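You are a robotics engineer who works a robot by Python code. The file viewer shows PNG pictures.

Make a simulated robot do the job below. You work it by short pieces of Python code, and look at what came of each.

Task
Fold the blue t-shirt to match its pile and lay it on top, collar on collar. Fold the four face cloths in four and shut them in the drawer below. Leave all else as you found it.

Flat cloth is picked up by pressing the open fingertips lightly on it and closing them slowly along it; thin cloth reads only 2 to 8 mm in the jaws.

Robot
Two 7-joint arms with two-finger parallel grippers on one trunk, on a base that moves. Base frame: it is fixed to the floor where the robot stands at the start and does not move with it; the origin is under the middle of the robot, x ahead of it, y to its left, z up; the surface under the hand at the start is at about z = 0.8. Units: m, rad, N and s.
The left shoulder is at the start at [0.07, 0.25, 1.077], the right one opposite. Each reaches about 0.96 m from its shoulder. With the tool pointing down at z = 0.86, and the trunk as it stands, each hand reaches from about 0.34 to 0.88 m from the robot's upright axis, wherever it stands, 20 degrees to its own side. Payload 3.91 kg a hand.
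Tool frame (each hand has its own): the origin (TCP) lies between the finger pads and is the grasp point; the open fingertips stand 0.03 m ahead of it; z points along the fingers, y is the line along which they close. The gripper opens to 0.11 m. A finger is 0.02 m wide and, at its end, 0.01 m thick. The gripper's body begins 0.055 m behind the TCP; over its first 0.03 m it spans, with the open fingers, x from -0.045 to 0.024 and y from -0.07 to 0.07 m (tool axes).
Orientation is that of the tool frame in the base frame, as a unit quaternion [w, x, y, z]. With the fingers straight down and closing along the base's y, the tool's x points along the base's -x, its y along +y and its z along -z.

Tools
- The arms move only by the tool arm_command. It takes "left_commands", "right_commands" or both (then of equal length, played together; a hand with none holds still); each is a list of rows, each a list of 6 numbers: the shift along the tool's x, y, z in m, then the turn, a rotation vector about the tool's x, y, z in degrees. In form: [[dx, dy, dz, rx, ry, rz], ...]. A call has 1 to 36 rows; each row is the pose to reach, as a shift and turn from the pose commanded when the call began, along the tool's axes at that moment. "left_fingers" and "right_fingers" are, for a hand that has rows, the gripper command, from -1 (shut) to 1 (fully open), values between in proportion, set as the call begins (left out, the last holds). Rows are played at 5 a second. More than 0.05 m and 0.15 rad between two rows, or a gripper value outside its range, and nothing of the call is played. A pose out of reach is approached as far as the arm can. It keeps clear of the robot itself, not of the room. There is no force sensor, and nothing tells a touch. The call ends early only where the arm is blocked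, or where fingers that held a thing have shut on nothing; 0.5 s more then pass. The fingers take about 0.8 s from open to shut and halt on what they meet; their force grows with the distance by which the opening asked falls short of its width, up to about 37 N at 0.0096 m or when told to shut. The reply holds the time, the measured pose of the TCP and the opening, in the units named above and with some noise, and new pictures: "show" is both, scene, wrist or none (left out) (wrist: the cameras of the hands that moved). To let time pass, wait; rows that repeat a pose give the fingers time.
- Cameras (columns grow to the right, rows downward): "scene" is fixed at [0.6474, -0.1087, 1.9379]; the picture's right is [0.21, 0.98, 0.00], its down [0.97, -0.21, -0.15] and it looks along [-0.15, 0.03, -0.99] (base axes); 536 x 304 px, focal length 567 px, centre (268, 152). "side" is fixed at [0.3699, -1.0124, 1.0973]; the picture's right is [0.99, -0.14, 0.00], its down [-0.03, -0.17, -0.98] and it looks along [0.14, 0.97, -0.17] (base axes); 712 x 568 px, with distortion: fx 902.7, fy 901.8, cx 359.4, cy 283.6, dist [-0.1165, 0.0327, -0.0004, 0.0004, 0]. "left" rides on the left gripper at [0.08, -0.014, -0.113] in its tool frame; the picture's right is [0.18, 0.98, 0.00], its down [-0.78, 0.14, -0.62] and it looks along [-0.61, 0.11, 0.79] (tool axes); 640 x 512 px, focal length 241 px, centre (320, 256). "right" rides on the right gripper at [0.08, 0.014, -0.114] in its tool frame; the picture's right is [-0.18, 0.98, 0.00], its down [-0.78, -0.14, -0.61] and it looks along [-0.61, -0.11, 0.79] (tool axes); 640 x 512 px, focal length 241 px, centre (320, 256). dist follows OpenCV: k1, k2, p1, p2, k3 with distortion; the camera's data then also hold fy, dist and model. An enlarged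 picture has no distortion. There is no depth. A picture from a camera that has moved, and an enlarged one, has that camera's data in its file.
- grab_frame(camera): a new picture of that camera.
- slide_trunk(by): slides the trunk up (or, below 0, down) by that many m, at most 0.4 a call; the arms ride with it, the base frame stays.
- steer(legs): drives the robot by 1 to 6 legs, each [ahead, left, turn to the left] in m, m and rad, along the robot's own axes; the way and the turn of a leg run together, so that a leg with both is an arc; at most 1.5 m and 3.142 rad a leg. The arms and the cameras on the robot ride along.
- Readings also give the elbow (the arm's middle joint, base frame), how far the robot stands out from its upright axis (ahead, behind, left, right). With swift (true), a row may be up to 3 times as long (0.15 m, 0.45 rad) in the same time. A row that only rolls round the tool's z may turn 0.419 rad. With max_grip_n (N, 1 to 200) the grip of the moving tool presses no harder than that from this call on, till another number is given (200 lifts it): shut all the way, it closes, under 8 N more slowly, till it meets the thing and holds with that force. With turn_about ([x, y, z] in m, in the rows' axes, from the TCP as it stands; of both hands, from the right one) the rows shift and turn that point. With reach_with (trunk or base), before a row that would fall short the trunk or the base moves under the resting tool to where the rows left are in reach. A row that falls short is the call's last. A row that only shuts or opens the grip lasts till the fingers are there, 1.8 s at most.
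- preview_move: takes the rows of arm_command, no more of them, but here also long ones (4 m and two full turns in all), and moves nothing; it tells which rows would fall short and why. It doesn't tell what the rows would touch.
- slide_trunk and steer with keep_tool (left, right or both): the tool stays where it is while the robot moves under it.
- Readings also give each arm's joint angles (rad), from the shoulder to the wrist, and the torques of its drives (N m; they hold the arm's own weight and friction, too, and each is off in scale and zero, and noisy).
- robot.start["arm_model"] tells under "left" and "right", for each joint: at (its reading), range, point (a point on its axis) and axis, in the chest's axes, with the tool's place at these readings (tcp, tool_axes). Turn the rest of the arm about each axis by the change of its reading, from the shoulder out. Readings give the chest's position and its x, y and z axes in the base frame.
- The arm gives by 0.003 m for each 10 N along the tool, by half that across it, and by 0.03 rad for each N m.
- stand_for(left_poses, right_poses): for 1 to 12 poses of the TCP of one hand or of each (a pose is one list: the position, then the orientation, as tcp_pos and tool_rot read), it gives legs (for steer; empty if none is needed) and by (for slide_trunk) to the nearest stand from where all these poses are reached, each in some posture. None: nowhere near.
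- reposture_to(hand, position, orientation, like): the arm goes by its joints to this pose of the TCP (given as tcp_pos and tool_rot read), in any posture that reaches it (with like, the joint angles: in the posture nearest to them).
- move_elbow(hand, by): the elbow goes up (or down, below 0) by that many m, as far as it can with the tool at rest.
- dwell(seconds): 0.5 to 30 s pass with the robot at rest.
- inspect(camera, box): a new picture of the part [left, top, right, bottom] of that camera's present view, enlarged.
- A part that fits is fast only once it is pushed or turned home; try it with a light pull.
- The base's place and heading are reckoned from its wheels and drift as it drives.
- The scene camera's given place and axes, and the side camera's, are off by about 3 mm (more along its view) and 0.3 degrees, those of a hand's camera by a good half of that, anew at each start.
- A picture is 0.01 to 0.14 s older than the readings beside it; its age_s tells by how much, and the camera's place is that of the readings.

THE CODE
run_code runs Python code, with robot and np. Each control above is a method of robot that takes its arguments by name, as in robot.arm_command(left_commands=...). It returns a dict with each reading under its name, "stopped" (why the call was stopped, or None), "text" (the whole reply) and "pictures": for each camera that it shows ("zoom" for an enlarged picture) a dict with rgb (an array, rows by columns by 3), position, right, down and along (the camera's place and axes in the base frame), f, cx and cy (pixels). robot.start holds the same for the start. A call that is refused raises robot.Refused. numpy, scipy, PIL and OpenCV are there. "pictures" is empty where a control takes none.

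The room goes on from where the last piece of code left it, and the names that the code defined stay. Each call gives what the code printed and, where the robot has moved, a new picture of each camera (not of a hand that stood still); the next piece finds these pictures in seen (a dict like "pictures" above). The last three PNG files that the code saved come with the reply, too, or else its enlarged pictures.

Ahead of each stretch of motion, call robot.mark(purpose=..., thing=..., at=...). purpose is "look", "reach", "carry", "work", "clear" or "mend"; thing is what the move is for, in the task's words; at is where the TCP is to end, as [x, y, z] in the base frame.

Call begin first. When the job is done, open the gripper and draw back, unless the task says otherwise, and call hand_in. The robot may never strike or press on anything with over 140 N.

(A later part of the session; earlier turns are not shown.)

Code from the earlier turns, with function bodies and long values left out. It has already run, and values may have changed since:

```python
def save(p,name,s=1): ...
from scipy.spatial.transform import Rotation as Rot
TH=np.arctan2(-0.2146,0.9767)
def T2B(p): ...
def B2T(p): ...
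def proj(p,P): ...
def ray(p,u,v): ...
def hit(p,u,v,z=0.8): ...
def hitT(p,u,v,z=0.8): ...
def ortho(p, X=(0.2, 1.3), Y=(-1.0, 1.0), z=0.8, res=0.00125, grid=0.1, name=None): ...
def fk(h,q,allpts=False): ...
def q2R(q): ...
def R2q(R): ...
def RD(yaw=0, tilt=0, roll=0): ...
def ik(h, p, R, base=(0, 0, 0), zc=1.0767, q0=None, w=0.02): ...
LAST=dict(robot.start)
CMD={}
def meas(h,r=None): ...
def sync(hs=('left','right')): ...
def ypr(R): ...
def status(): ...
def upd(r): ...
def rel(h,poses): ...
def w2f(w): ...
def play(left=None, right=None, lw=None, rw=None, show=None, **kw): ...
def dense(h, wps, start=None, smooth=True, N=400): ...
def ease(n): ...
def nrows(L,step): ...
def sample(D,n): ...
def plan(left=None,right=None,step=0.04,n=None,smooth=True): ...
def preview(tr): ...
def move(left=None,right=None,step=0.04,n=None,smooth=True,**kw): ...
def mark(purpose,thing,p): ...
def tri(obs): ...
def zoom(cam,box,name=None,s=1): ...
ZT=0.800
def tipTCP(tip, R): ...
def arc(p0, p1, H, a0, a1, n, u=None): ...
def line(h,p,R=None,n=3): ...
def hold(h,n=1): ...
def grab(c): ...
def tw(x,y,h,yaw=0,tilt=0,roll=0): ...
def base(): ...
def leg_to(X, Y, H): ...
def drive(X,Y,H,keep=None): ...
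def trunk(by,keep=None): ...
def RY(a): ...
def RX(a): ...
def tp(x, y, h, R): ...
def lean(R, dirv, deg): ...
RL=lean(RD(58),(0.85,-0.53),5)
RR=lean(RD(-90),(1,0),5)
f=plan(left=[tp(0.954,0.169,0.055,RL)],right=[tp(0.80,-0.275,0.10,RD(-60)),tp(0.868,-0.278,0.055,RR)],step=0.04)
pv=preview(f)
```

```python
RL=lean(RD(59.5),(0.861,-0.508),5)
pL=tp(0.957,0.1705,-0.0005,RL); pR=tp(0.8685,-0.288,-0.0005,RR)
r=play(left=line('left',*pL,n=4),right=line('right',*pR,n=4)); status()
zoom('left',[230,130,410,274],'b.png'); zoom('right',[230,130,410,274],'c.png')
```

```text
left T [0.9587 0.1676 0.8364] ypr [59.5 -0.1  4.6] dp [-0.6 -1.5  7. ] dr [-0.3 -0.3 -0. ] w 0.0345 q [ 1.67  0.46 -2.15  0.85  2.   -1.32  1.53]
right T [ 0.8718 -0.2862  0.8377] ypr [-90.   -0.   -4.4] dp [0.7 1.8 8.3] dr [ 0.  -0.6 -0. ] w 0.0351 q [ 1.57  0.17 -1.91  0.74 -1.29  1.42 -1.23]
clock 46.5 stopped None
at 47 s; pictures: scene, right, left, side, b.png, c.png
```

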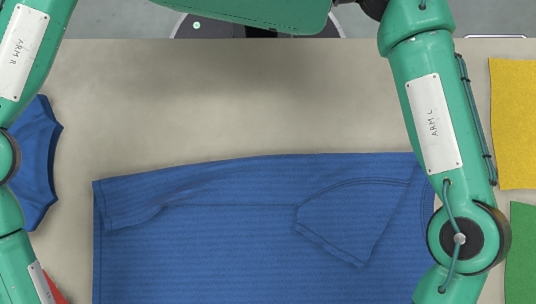

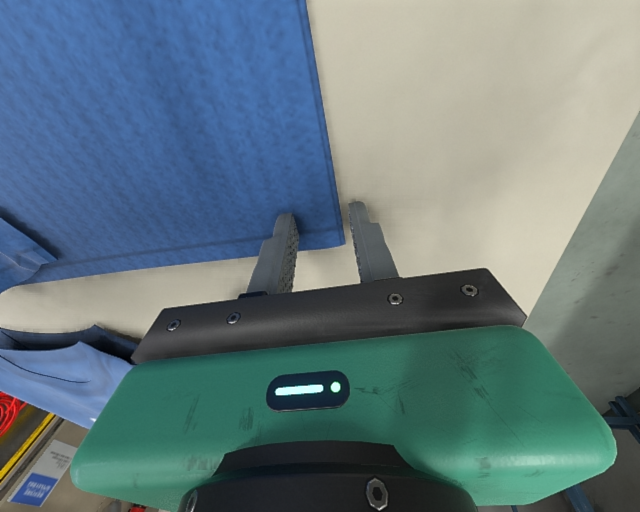

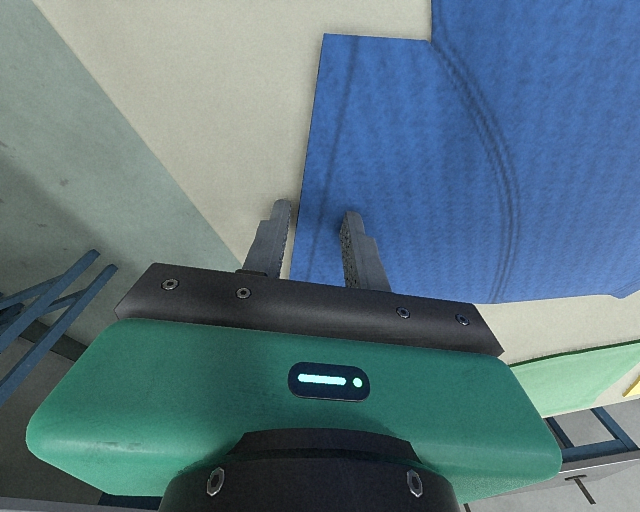

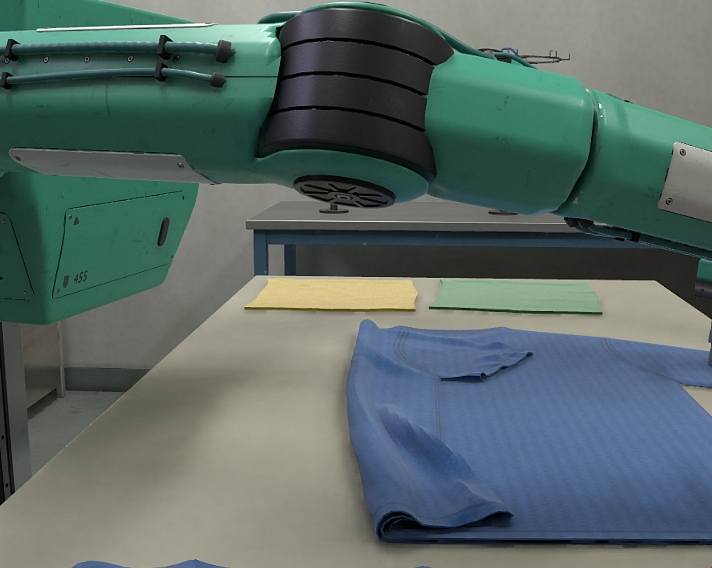

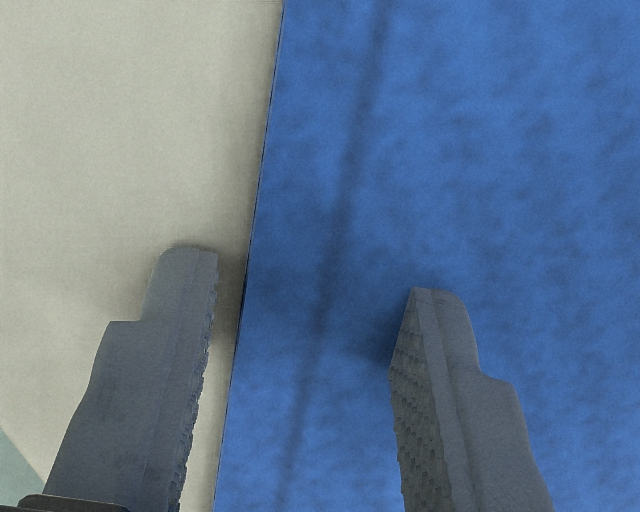

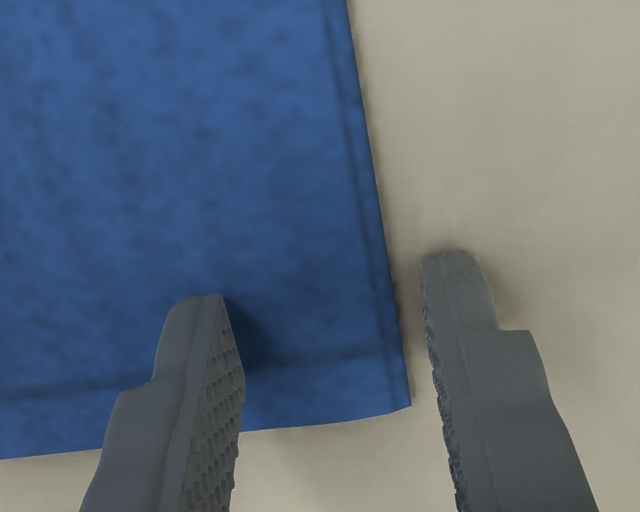

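```python
def ease_press(hs,give=0.0028):
    out={}
    for h in hs:
        p,R=CMD[h]; m=meas(h)[0]; q=p.copy(); q[2]=m[2]-give; out[h]=[(q,R)]
    return out
def pinch(hs,give=0.0028,f=30):
    e=ease_press(hs,give); w={('lw' if h=='left' else 'rw'):0 for h in hs}
    play(**{h:e[h]*4 for h in hs},**w,max_grip_n=7)
    r=play(**{h:hold(h) for h in hs},**w,max_grip_n=f); return r
pinch(('left','right')); status()
zoom('left',[230,130,410,274],'b.png'); zoom('right',[230,130,410,274],'c.png')
```

```text
left T [0.9594 0.1672 0.8359] ypr [59.5 -0.3  5.3] dp [ 0.1 -2.   2.3] dr [-0.2  0.4 -0. ] w 0.0032 q [ 1.67  0.46 -2.14  0.84  2.01 -1.34  1.53]
right T [ 0.8715 -0.2879  0.8372] ypr [-89.9   0.2  -5.2] dp [0.4 0.1 2.3] dr [-0.2  0.2  0.1] w 0.0049 q [ 1.58  0.16 -1.91  0.74 -1.29  1.43 -1.24]
clock 48.8 stopped None
at 49 s; pictures: scene, right, left, side, b.png, c.png
```

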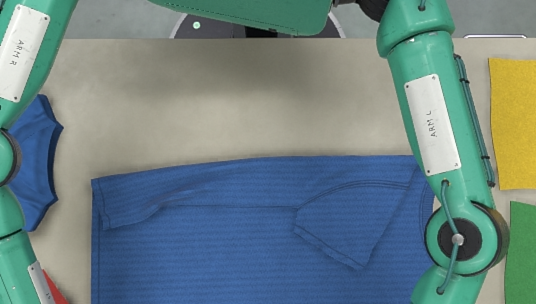

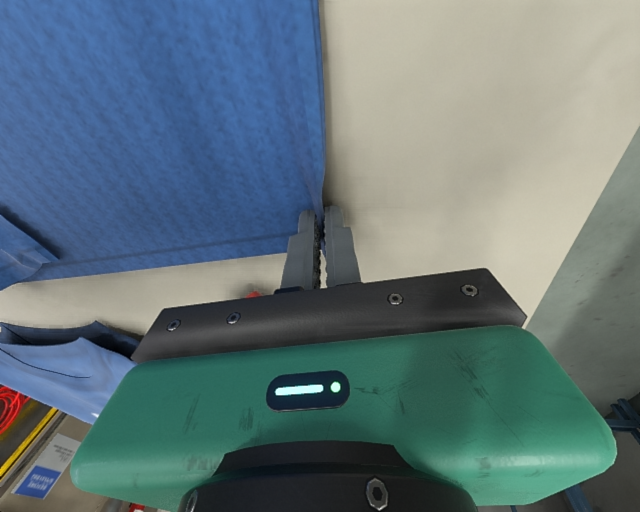

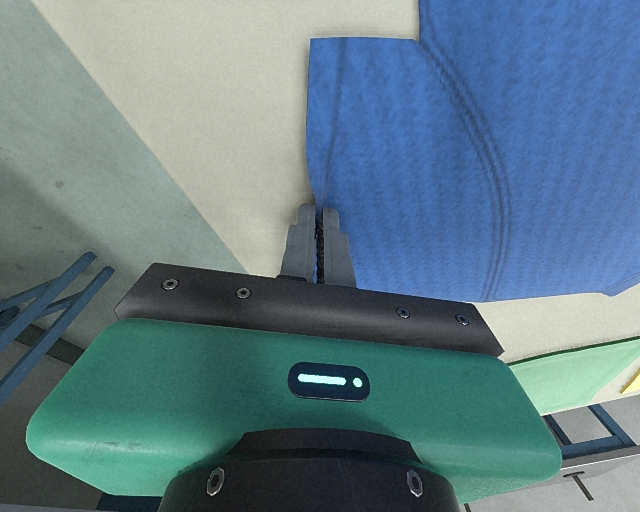

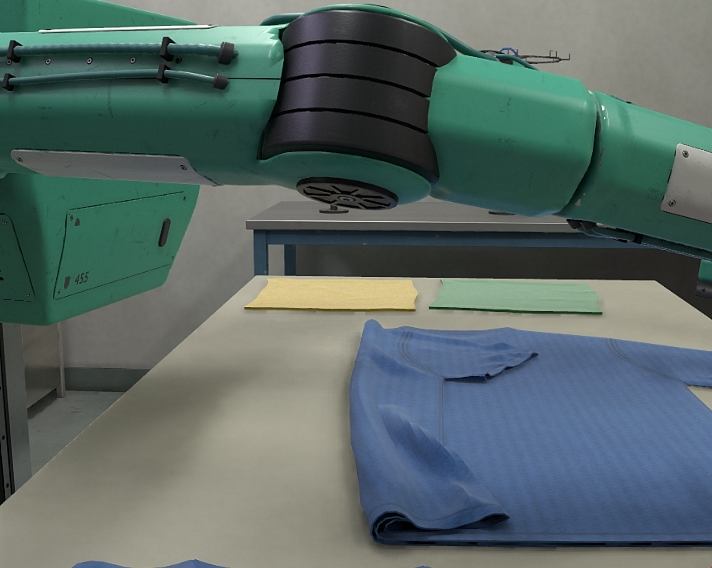

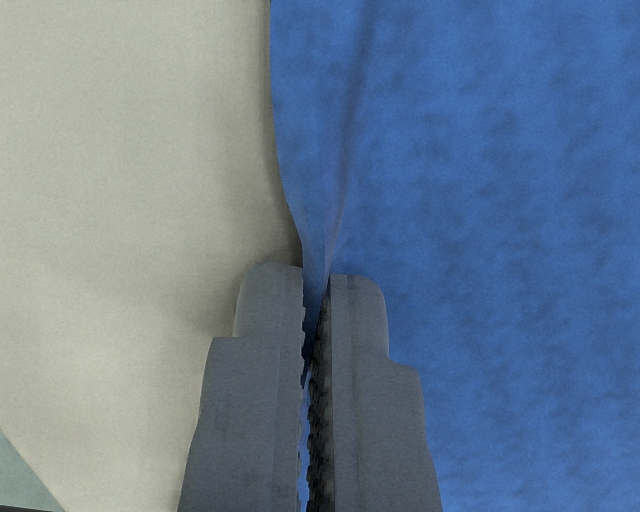

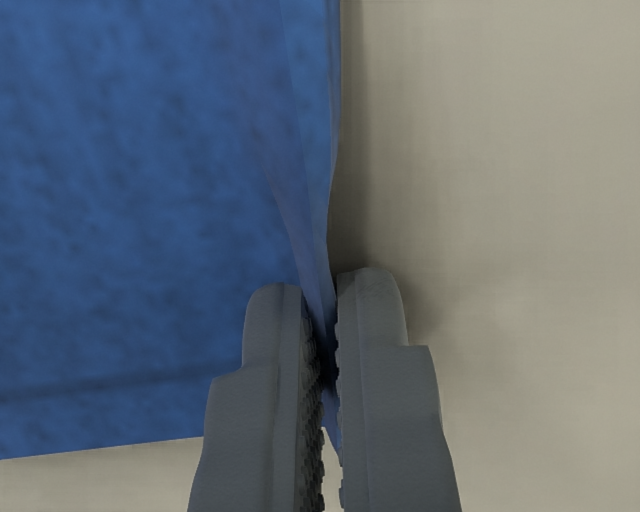

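```python
ortho(seen['scene'],X=(0.4,0.8),Y=(-0.45,0.5),z=0.81,res=0.0007,grid=0.05,name='a.png')
ZF=0.005
f=plan(left=[tp(0.935,0.1705,0.07,RY(-6)@RL),tp(0.85,0.1705,0.155,RY(-18)@RL)],right=[tp(0.858,-0.288,0.03,RY(-7)@RR),tp(0.83,-0.288,0.06,RY(-20)@RR)],step=0.03)
pv=preview(f)
if 'every row' in pv['text']:
    mark('work','fold the far side of the blue t-shirt',(0.57,0.17,0.865))
    r=play(**f); status()
    if not r['stopped'] and min(LAST['left_grip_width'],LAST['right_grip_width'])>0.0015:
        b=base(); drive(b[0]-0.12,b[1],b[2]); status()
```

```text
preview 9 rows: every row is in reach
left T [0.8426 0.1675 0.9843] ypr [ 60.7   9.1 -10.4] dp [-0.3 -1.7  0.2] dr [0.2 0.2 0. ] w 0.0032 q [ 2.1   0.8  -2.16  1.69  1.68 -1.25  2.06]
right T [ 0.8224 -0.2891  0.8891] ypr [-89.9   0.1  15. ] dp [ 0.2 -1.1  0.1] dr [-0.1  0.   0.1] w 0.0041 q [ 1.76  0.46 -1.98  1.41 -1.53  1.09 -0.83]
clock 51.8 stopped None
base [  0.0234  -0.0027 -11.443 ] None
left T [0.7237 0.168  0.9836] ypr [ 60.7   9.1 -10.4] dp [0. 0. 0.] dr [0. 0. 0.] w 0.0032 q [ 2.1   0.8  -2.16  1.69  1.68 -1.25  2.06]
right T [ 0.7034 -0.2886  0.8882] ypr [-89.9   0.1  14.8] dp [0. 0. 0.] dr [0. 0. 0.] w 0.0041 q [ 1.76  0.46 -1.98  1.41 -1.53  1.09 -0.83]
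clock 53.8 stopped None
at 54 s; pictures: scene, right, left, side, a.png
```

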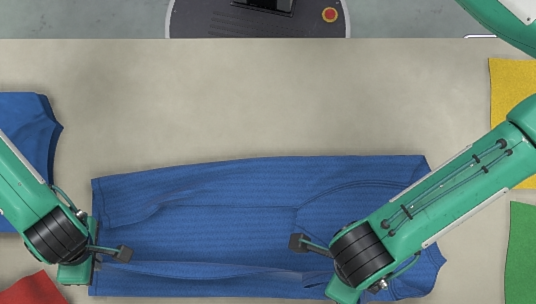

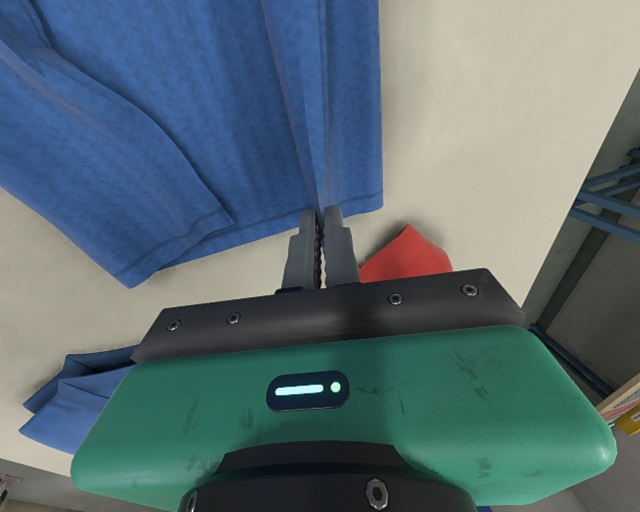

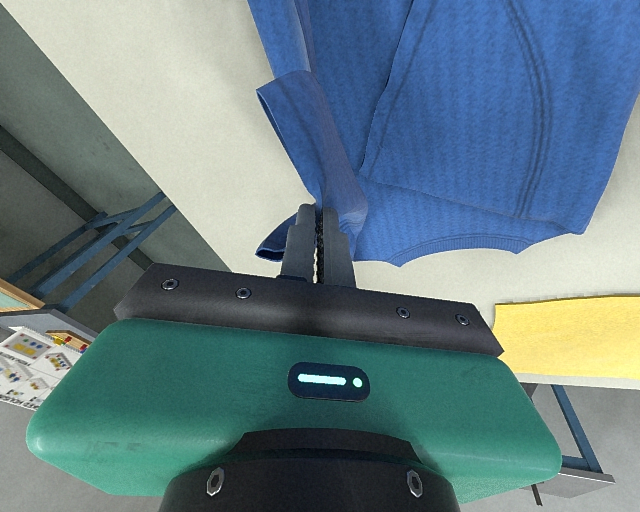

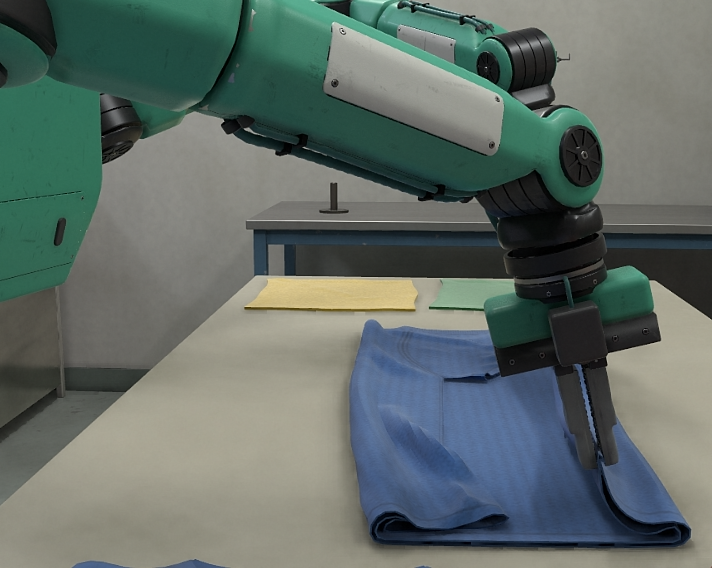

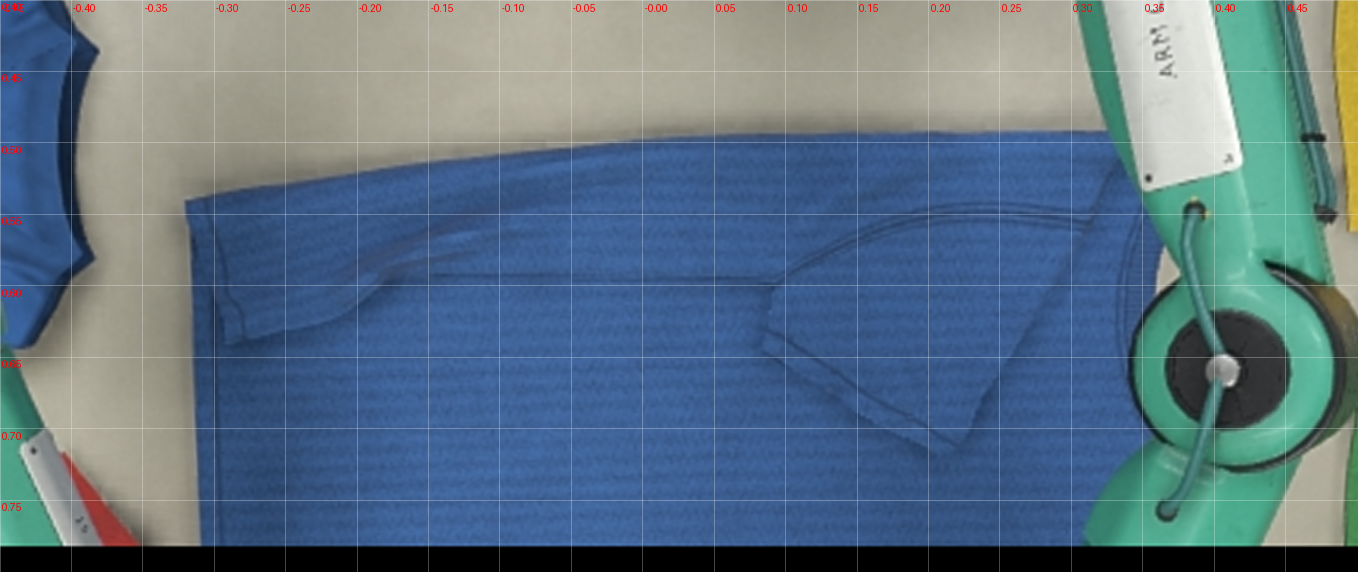

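```python
f=plan(left=[tp(0.655,0.1705,0.115,RY(-36)@RL),tp(0.597,0.1705,0.045,RY(-55)@RL)],right=[tp(0.693,-0.288,0.048,RY(-38)@RR),tp(0.680,-0.288,0.032,RY(-55)@RR)],step=0.03)
pv=preview(f)
if 'every row' in pv['text']:
    r=play(**f,show='both'); status()
    ortho(r['pictures']['scene'],X=(0.4,0.8),Y=(-0.45,0.5),z=0.81,res=0.0007,grid=0.05,name='a.png')
```

```text
preview 9 rows: every row is in reach
left T [0.5744 0.1697 0.8636] ypr [ 71.   24.6 -45.9] dp [ 0.6  0.5 -0.4] dr [ 0.   0.  -0.3] w 0.0029 q [ 1.52  1.06 -1.97  2.4   0.32 -1.46  2.84]
right T [ 0.6565 -0.2884  0.8518] ypr [-89.8   0.2  50. ] dp [-0.5 -0.4  0.5] dr [-0.2  0.   0.2] w 0.0038 q [ 1.64  0.68 -2.03  1.87 -2.64  0.87 -0.02]
clock 57.0 stopped None
at 57 s; pictures: scene, right, left, side, a.png
```

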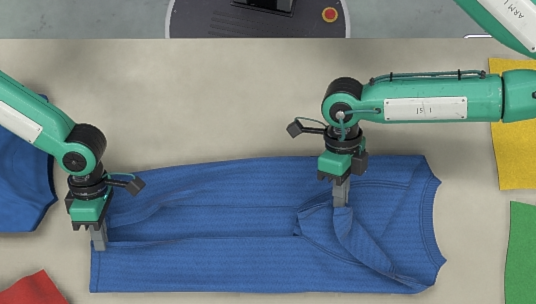

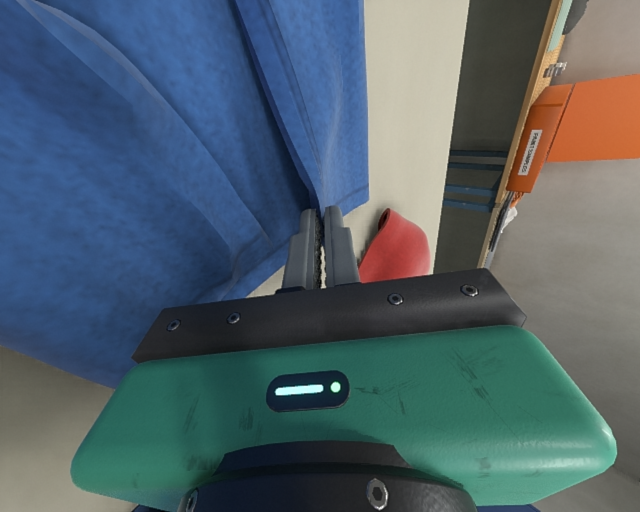

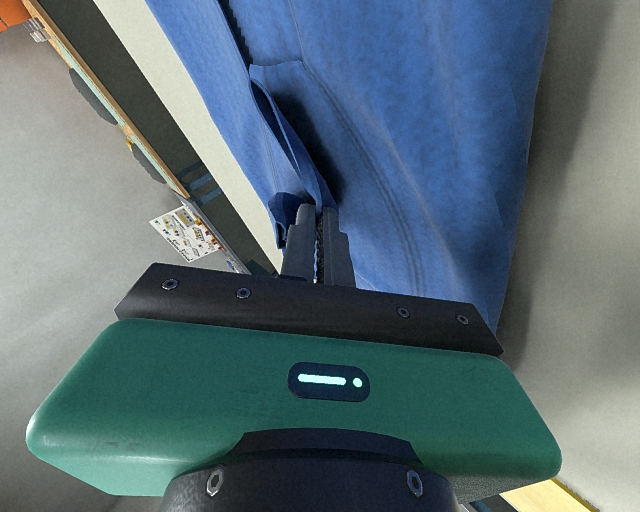

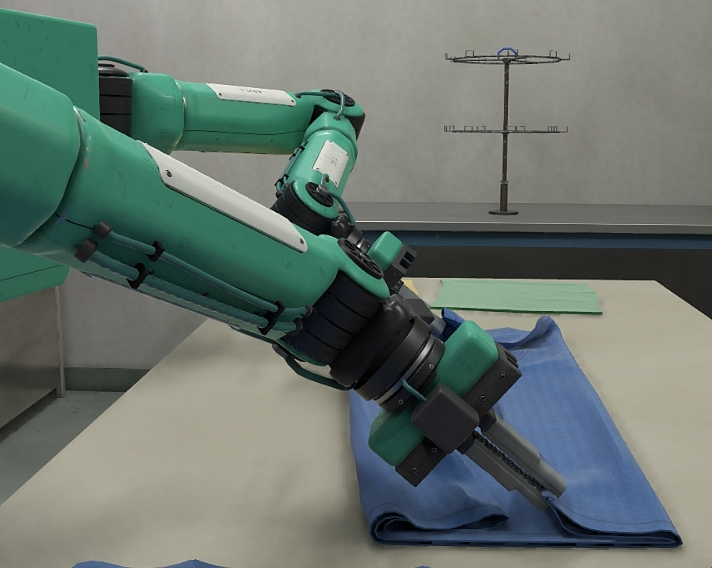

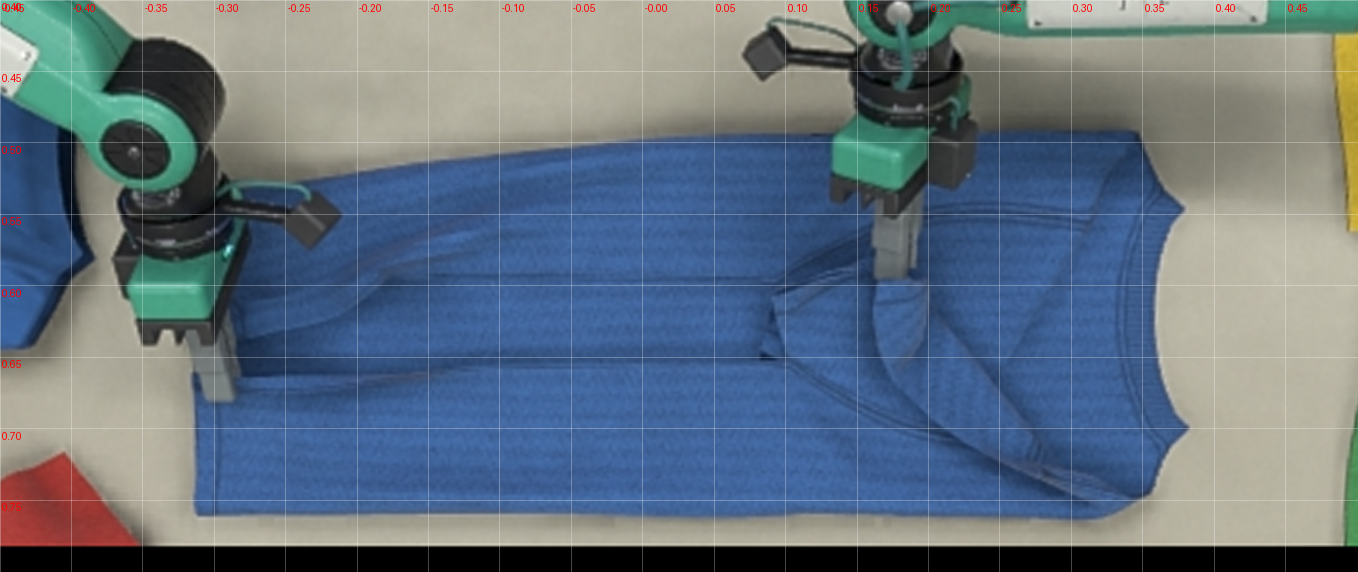

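```python
za=zoom('scene',[290,190,460,300],'a.png',2.5); zb=zoom('side',[420,280,590,400],'b.png',1.5)
```

```text
at 57 s; pictures: a.png, b.png
```

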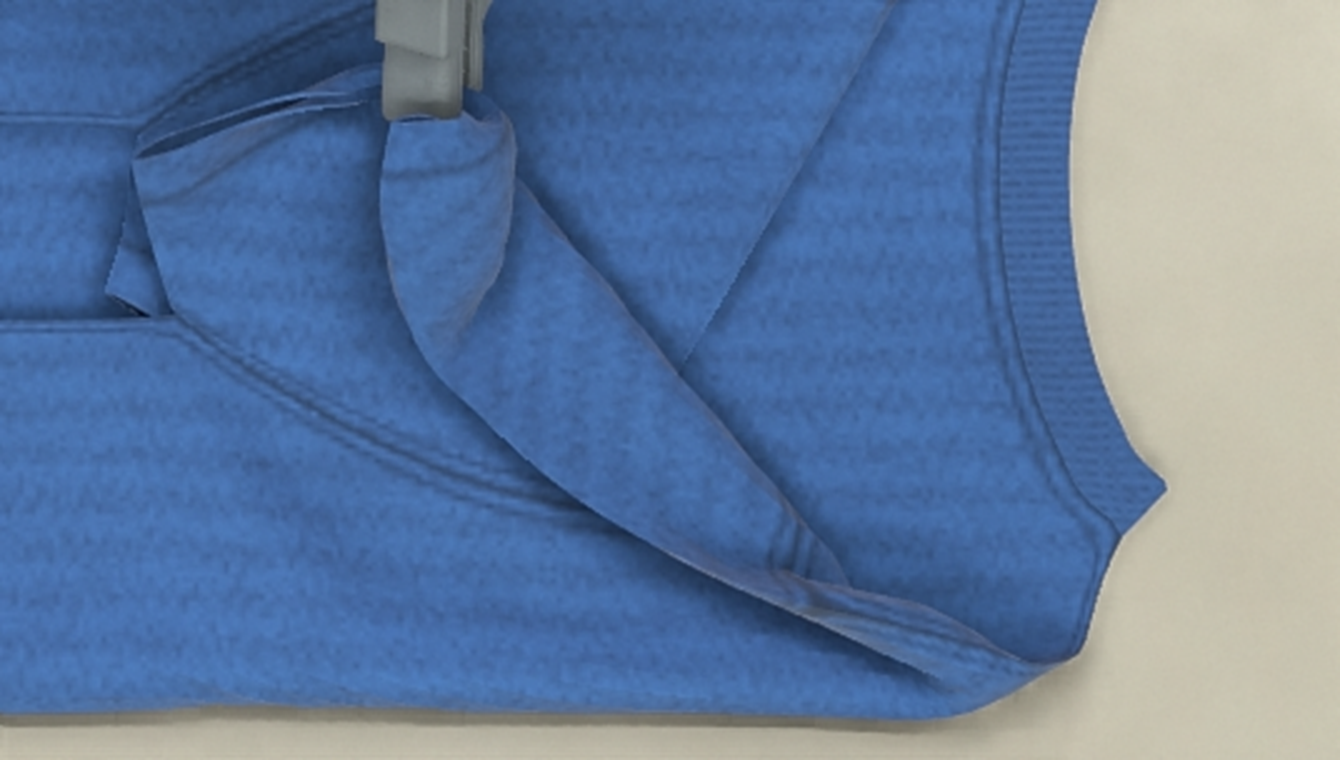

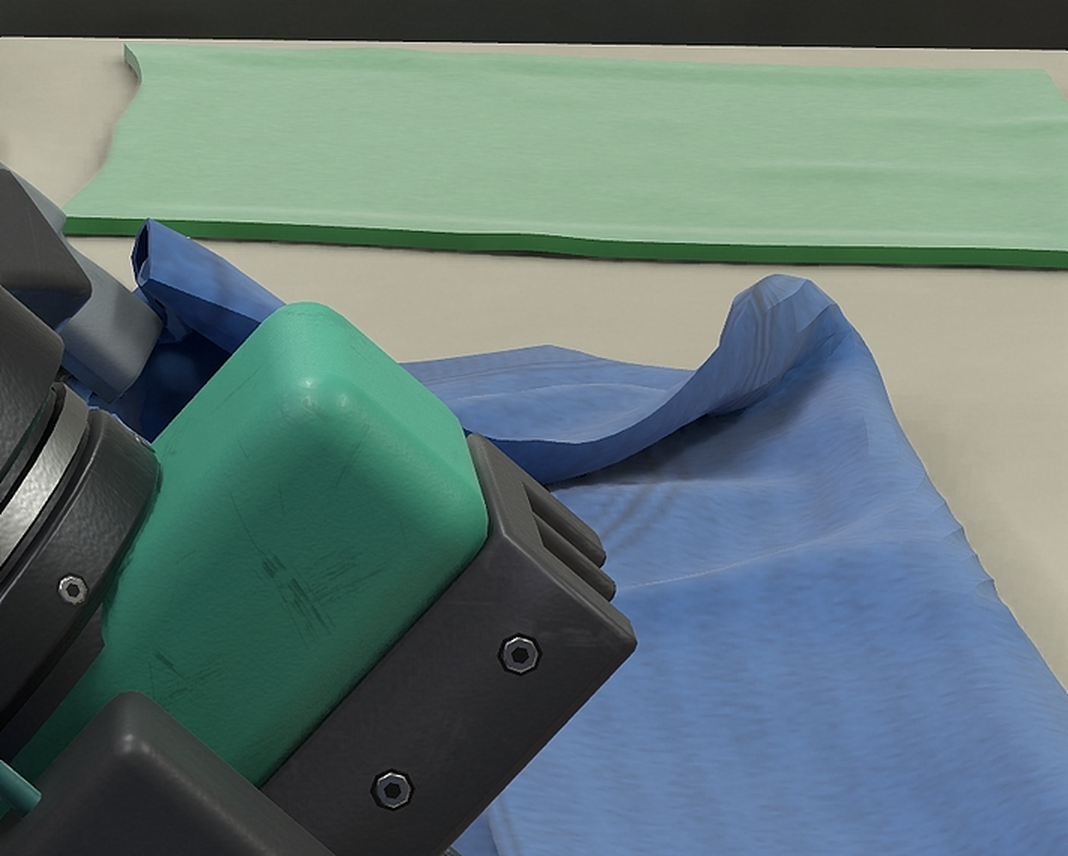

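```python
g=plan(left=[tp(0.565,0.1705,0.06,RY(-50)@RL),tp(0.58,0.18,0.11,RY(-25)@RL),tp(0.69,0.20,0.11,RD(52))],right=[tp(0.648,-0.288,0.045,RY(-50)@RR),tp(0.63,-0.288,0.09,RY(-30)@RR),tp(0.66,-0.29,0.13,RD(-60))],step=0.04)
pv=preview(g)
if 'every row' in pv['text']:
    mark('clear','let go of the far side of the blue t-shirt',g['left'][-1][0])
    play(left=hold('left'),right=hold('right'),lw=0.022,rw=0.022)
    r=play(**g,show='both'); status()
    za=zoom('scene',[290,190,460,300],'a.png',2); zb=zoom('side',[420,280,600,420],'b.png',1.5); zc=zoom('left',[170,50,470,290],'c.png',1.5)
```

```text
preview 11 rows: every row is in reach
left T [0.6901 0.2005 0.9397] ypr [52.2 -0.1  0. ] dp [ 0.1  0.5 -0.3] dr [-0.1  0.1  0.2] w 0.022 q [ 1.73  0.95 -1.74  1.67  1.66 -1.52  1.83]
right T [ 0.6593 -0.2901  0.9603] ypr [-59.9  -0.1   0.2] dp [-0.7 -0.1  0.3] dr [ 0.2 -0.1  0.1] w 0.0217 q [ 1.88  0.46 -1.97  1.39 -1.25  1.38 -1.46]
clock 60.8 stopped None
at 61 s; pictures: scene, right, left, side, a.png, b.png, c.png
```

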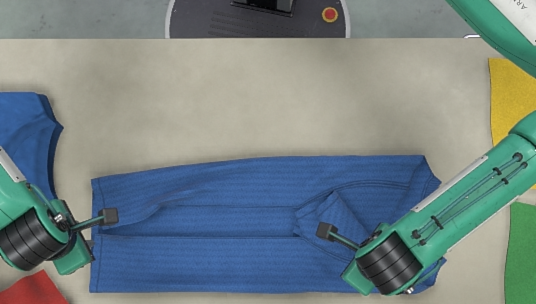

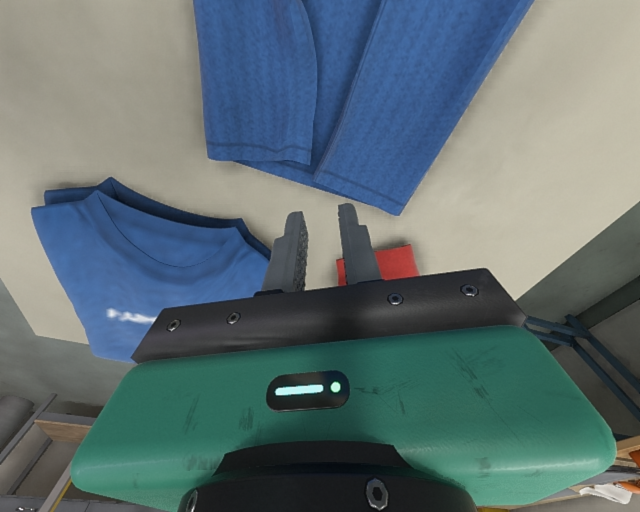

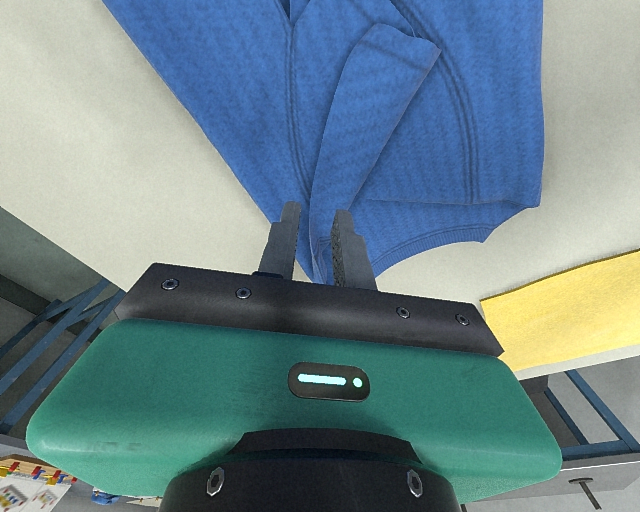

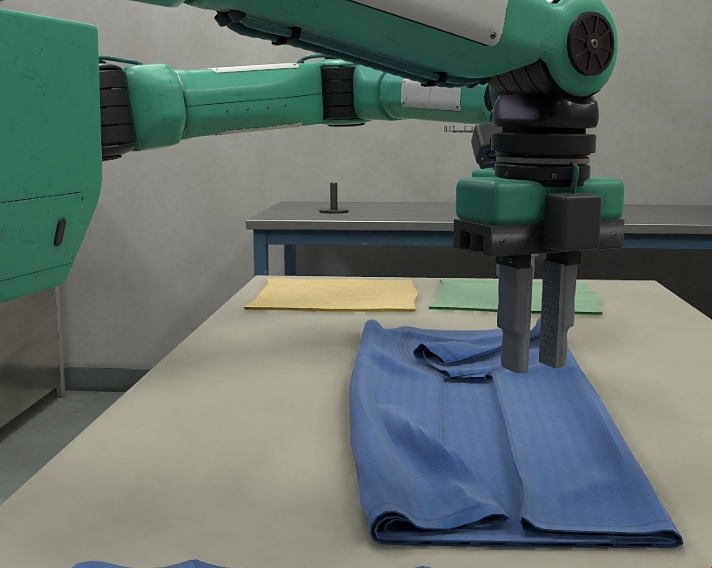

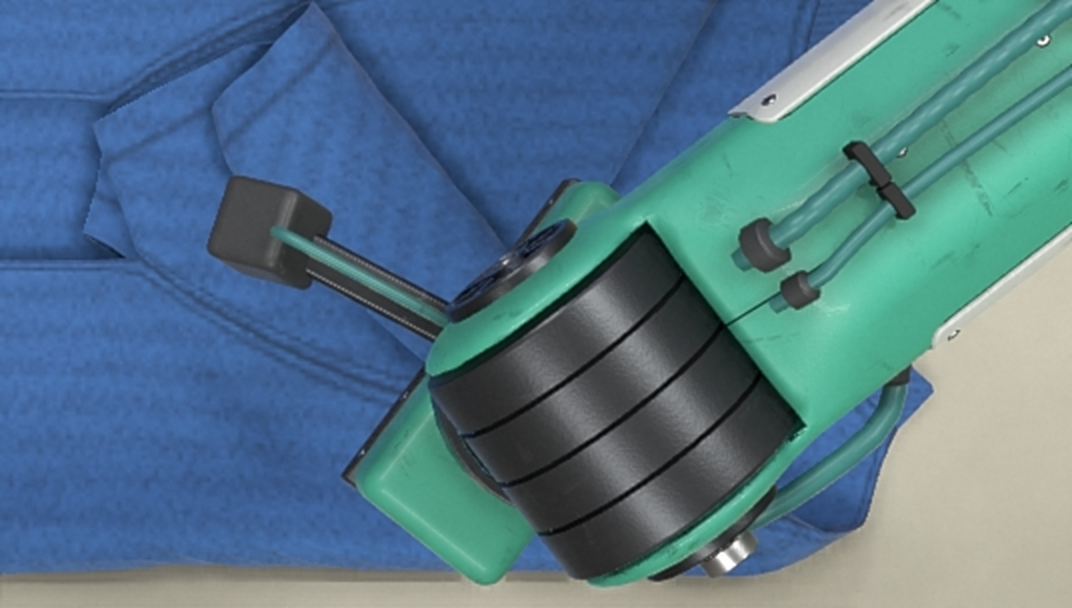

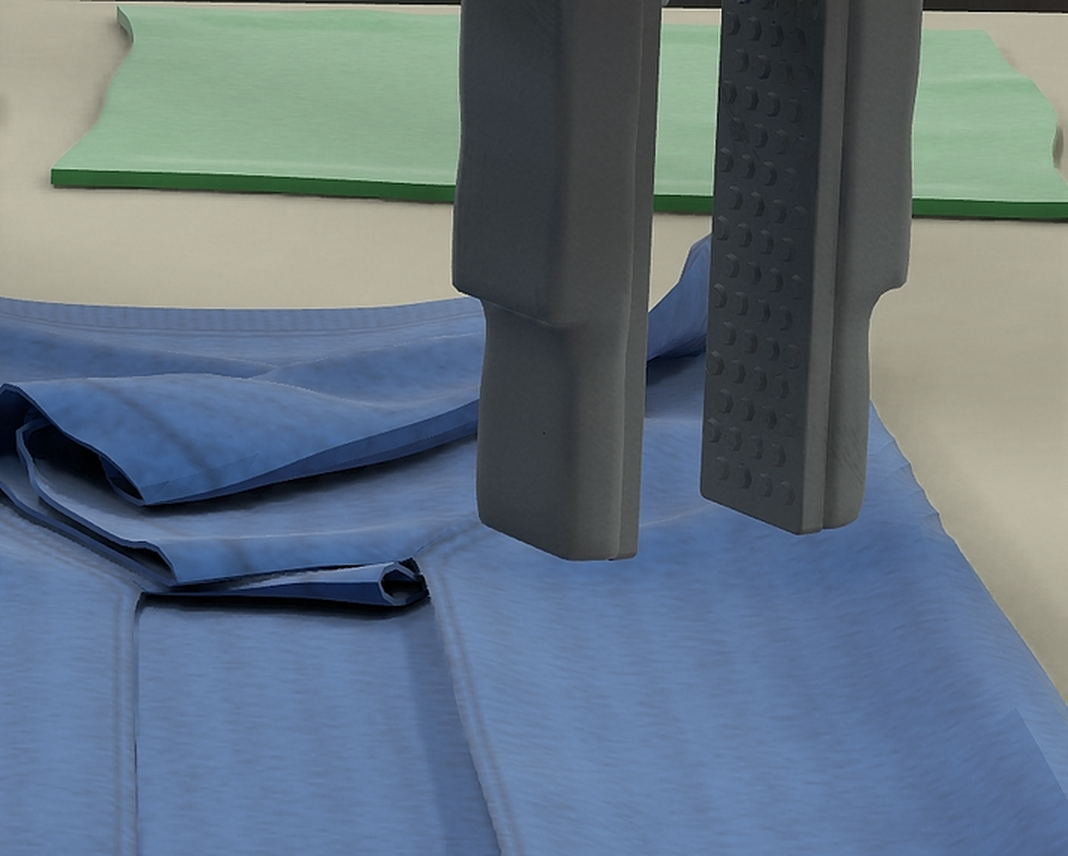

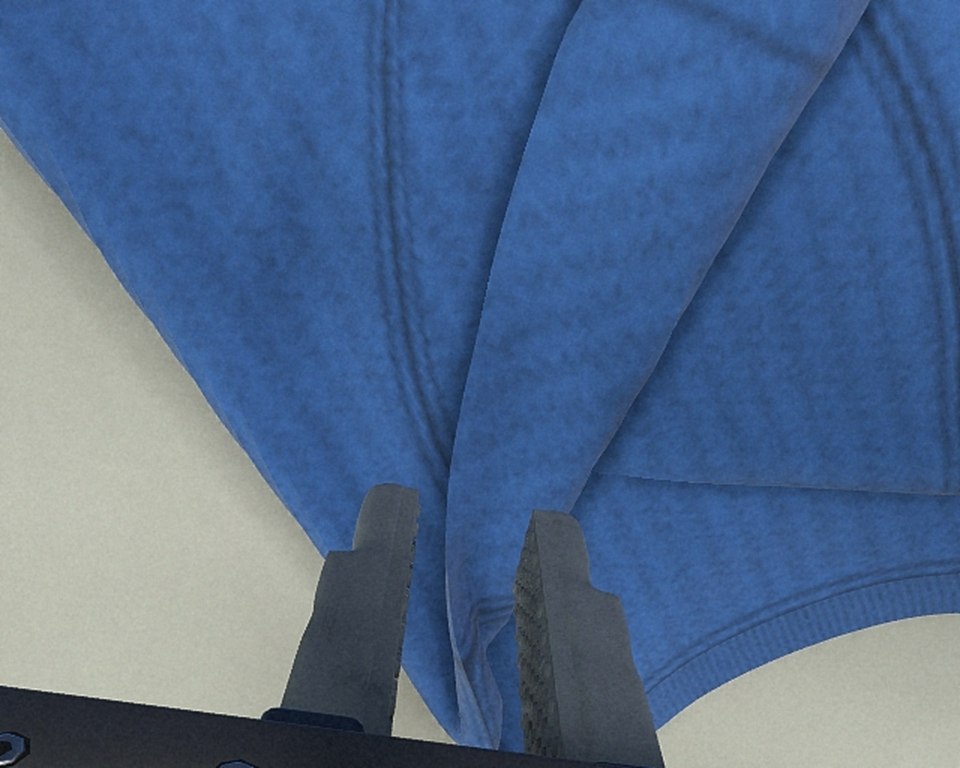

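```python
print('strip tip',tri([(za,212/2,108/2),(zb,146/1.5,502/1.5)]))
print('armpit',tri([(za,128/2,258/2),(zb,420/1.5,562/1.5)]))
print('cuff corner',tri([(za,95/2,127/2),(zb,175/1.5,582/1.5)]))
print('cuff fold',tri([(za,314/2,2/2),(seen['left'],441,49)]))
print('collar',hitT(seen['left'],484,241,0.805),hitT(seen['scene'],442,181,0.805))
ortho(seen['left'],X=(0.45,0.85),Y=(0.05,0.45),z=0.822,res=0.0004,grid=0.02,name='a.png')
```

```text
strip tip (array([0.6031, 0.1277, 0.8186]), [0.002, 0.002])
armpit (array([0.6558, 0.0975, 0.8156]), [0.0021, 0.0021])
cuff corner (array([0.6087, 0.0863, 0.8137]), [0.0012, 0.0012])
cuff fold (array([0.562 , 0.1644, 0.8039]), [0.0021, 0.0021])
collar [0.5492 0.3743 0.805 ] [0.5434 0.3814 0.805 ]
at 61 s; pictures: a.png
```

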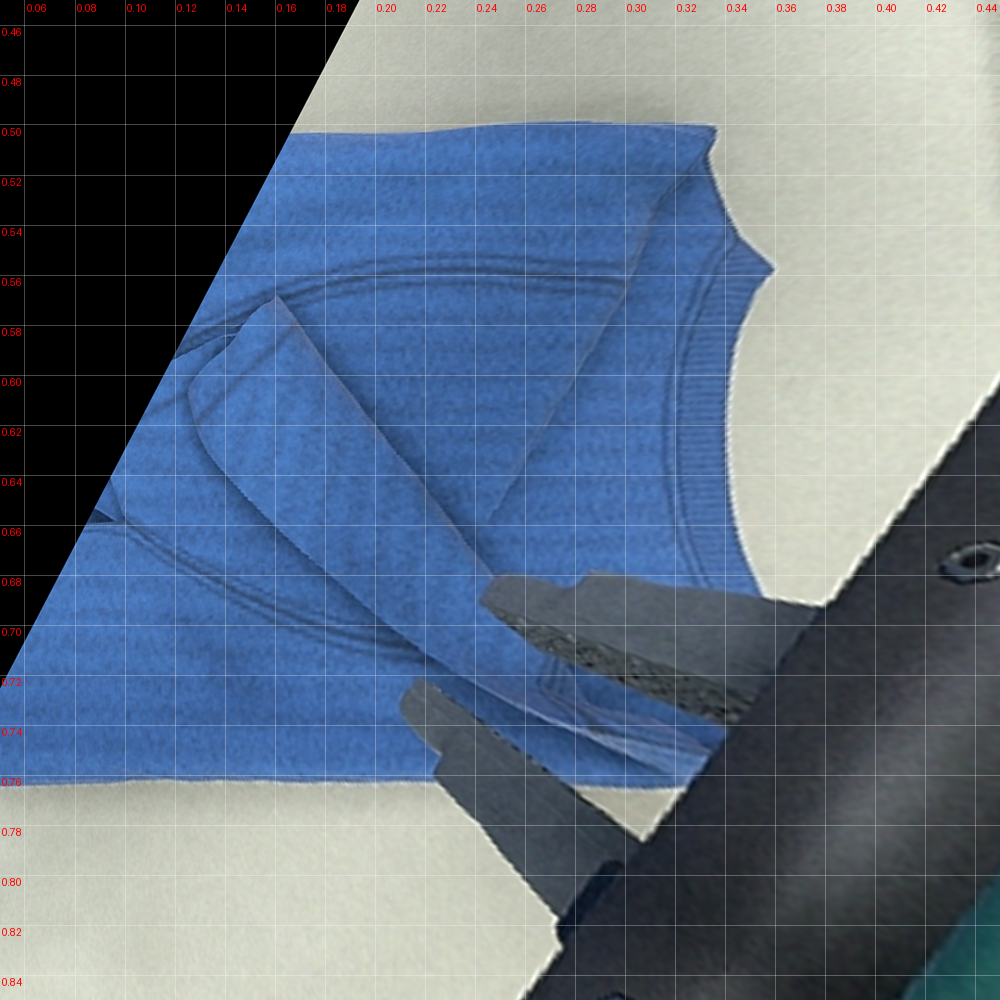

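```python
Rs=RD(42)
a=plan(left=[tp(0.692,0.166,0.05,Rs),tp(0.690,0.160,0.0185,Rs)],step=0.035)
sv=dict(CMD); CMD['left']=a['left'][-1]
b=plan(left=[tp(0.645,0.212,0.018,Rs),tp(0.597,0.268,0.018,Rs),tp(0.575,0.29,0.06,Rs),tp(0.56,0.28,0.13,RD(25))],step=0.025); CMD.update(sv)
mark('work','stroke the far sleeve of the blue t-shirt flat',b['left'][-1][0])
r=play(left=a['left']+b['left'],lw=0.004,show='both'); status()
za=zoom('scene',[290,140,460,300],'a.png',2); zb=zoom('side',[340,280,600,420],'b.png',1.5)
```

```text
left T [0.56   0.2805 0.9599] ypr [24.9  0.1 -0.1] dp [ 0.   0.5 -0.1] dr [-0.1 -0.1 -0.1] w 0.0029 q [ 1.82  1.31 -1.73  2.09  1.66 -1.6   1.42]
right T [ 0.6594 -0.2896  0.9603] ypr [-59.9  -0.1   0.2] dp [-0.6  0.4  0.3] dr [ 0.2 -0.1  0.1] w 0.0217 q [ 1.88  0.46 -1.97  1.38 -1.25  1.38 -1.46]
clock 65.0 stopped None
at 65 s; pictures: scene, left, side, a.png, b.png
```

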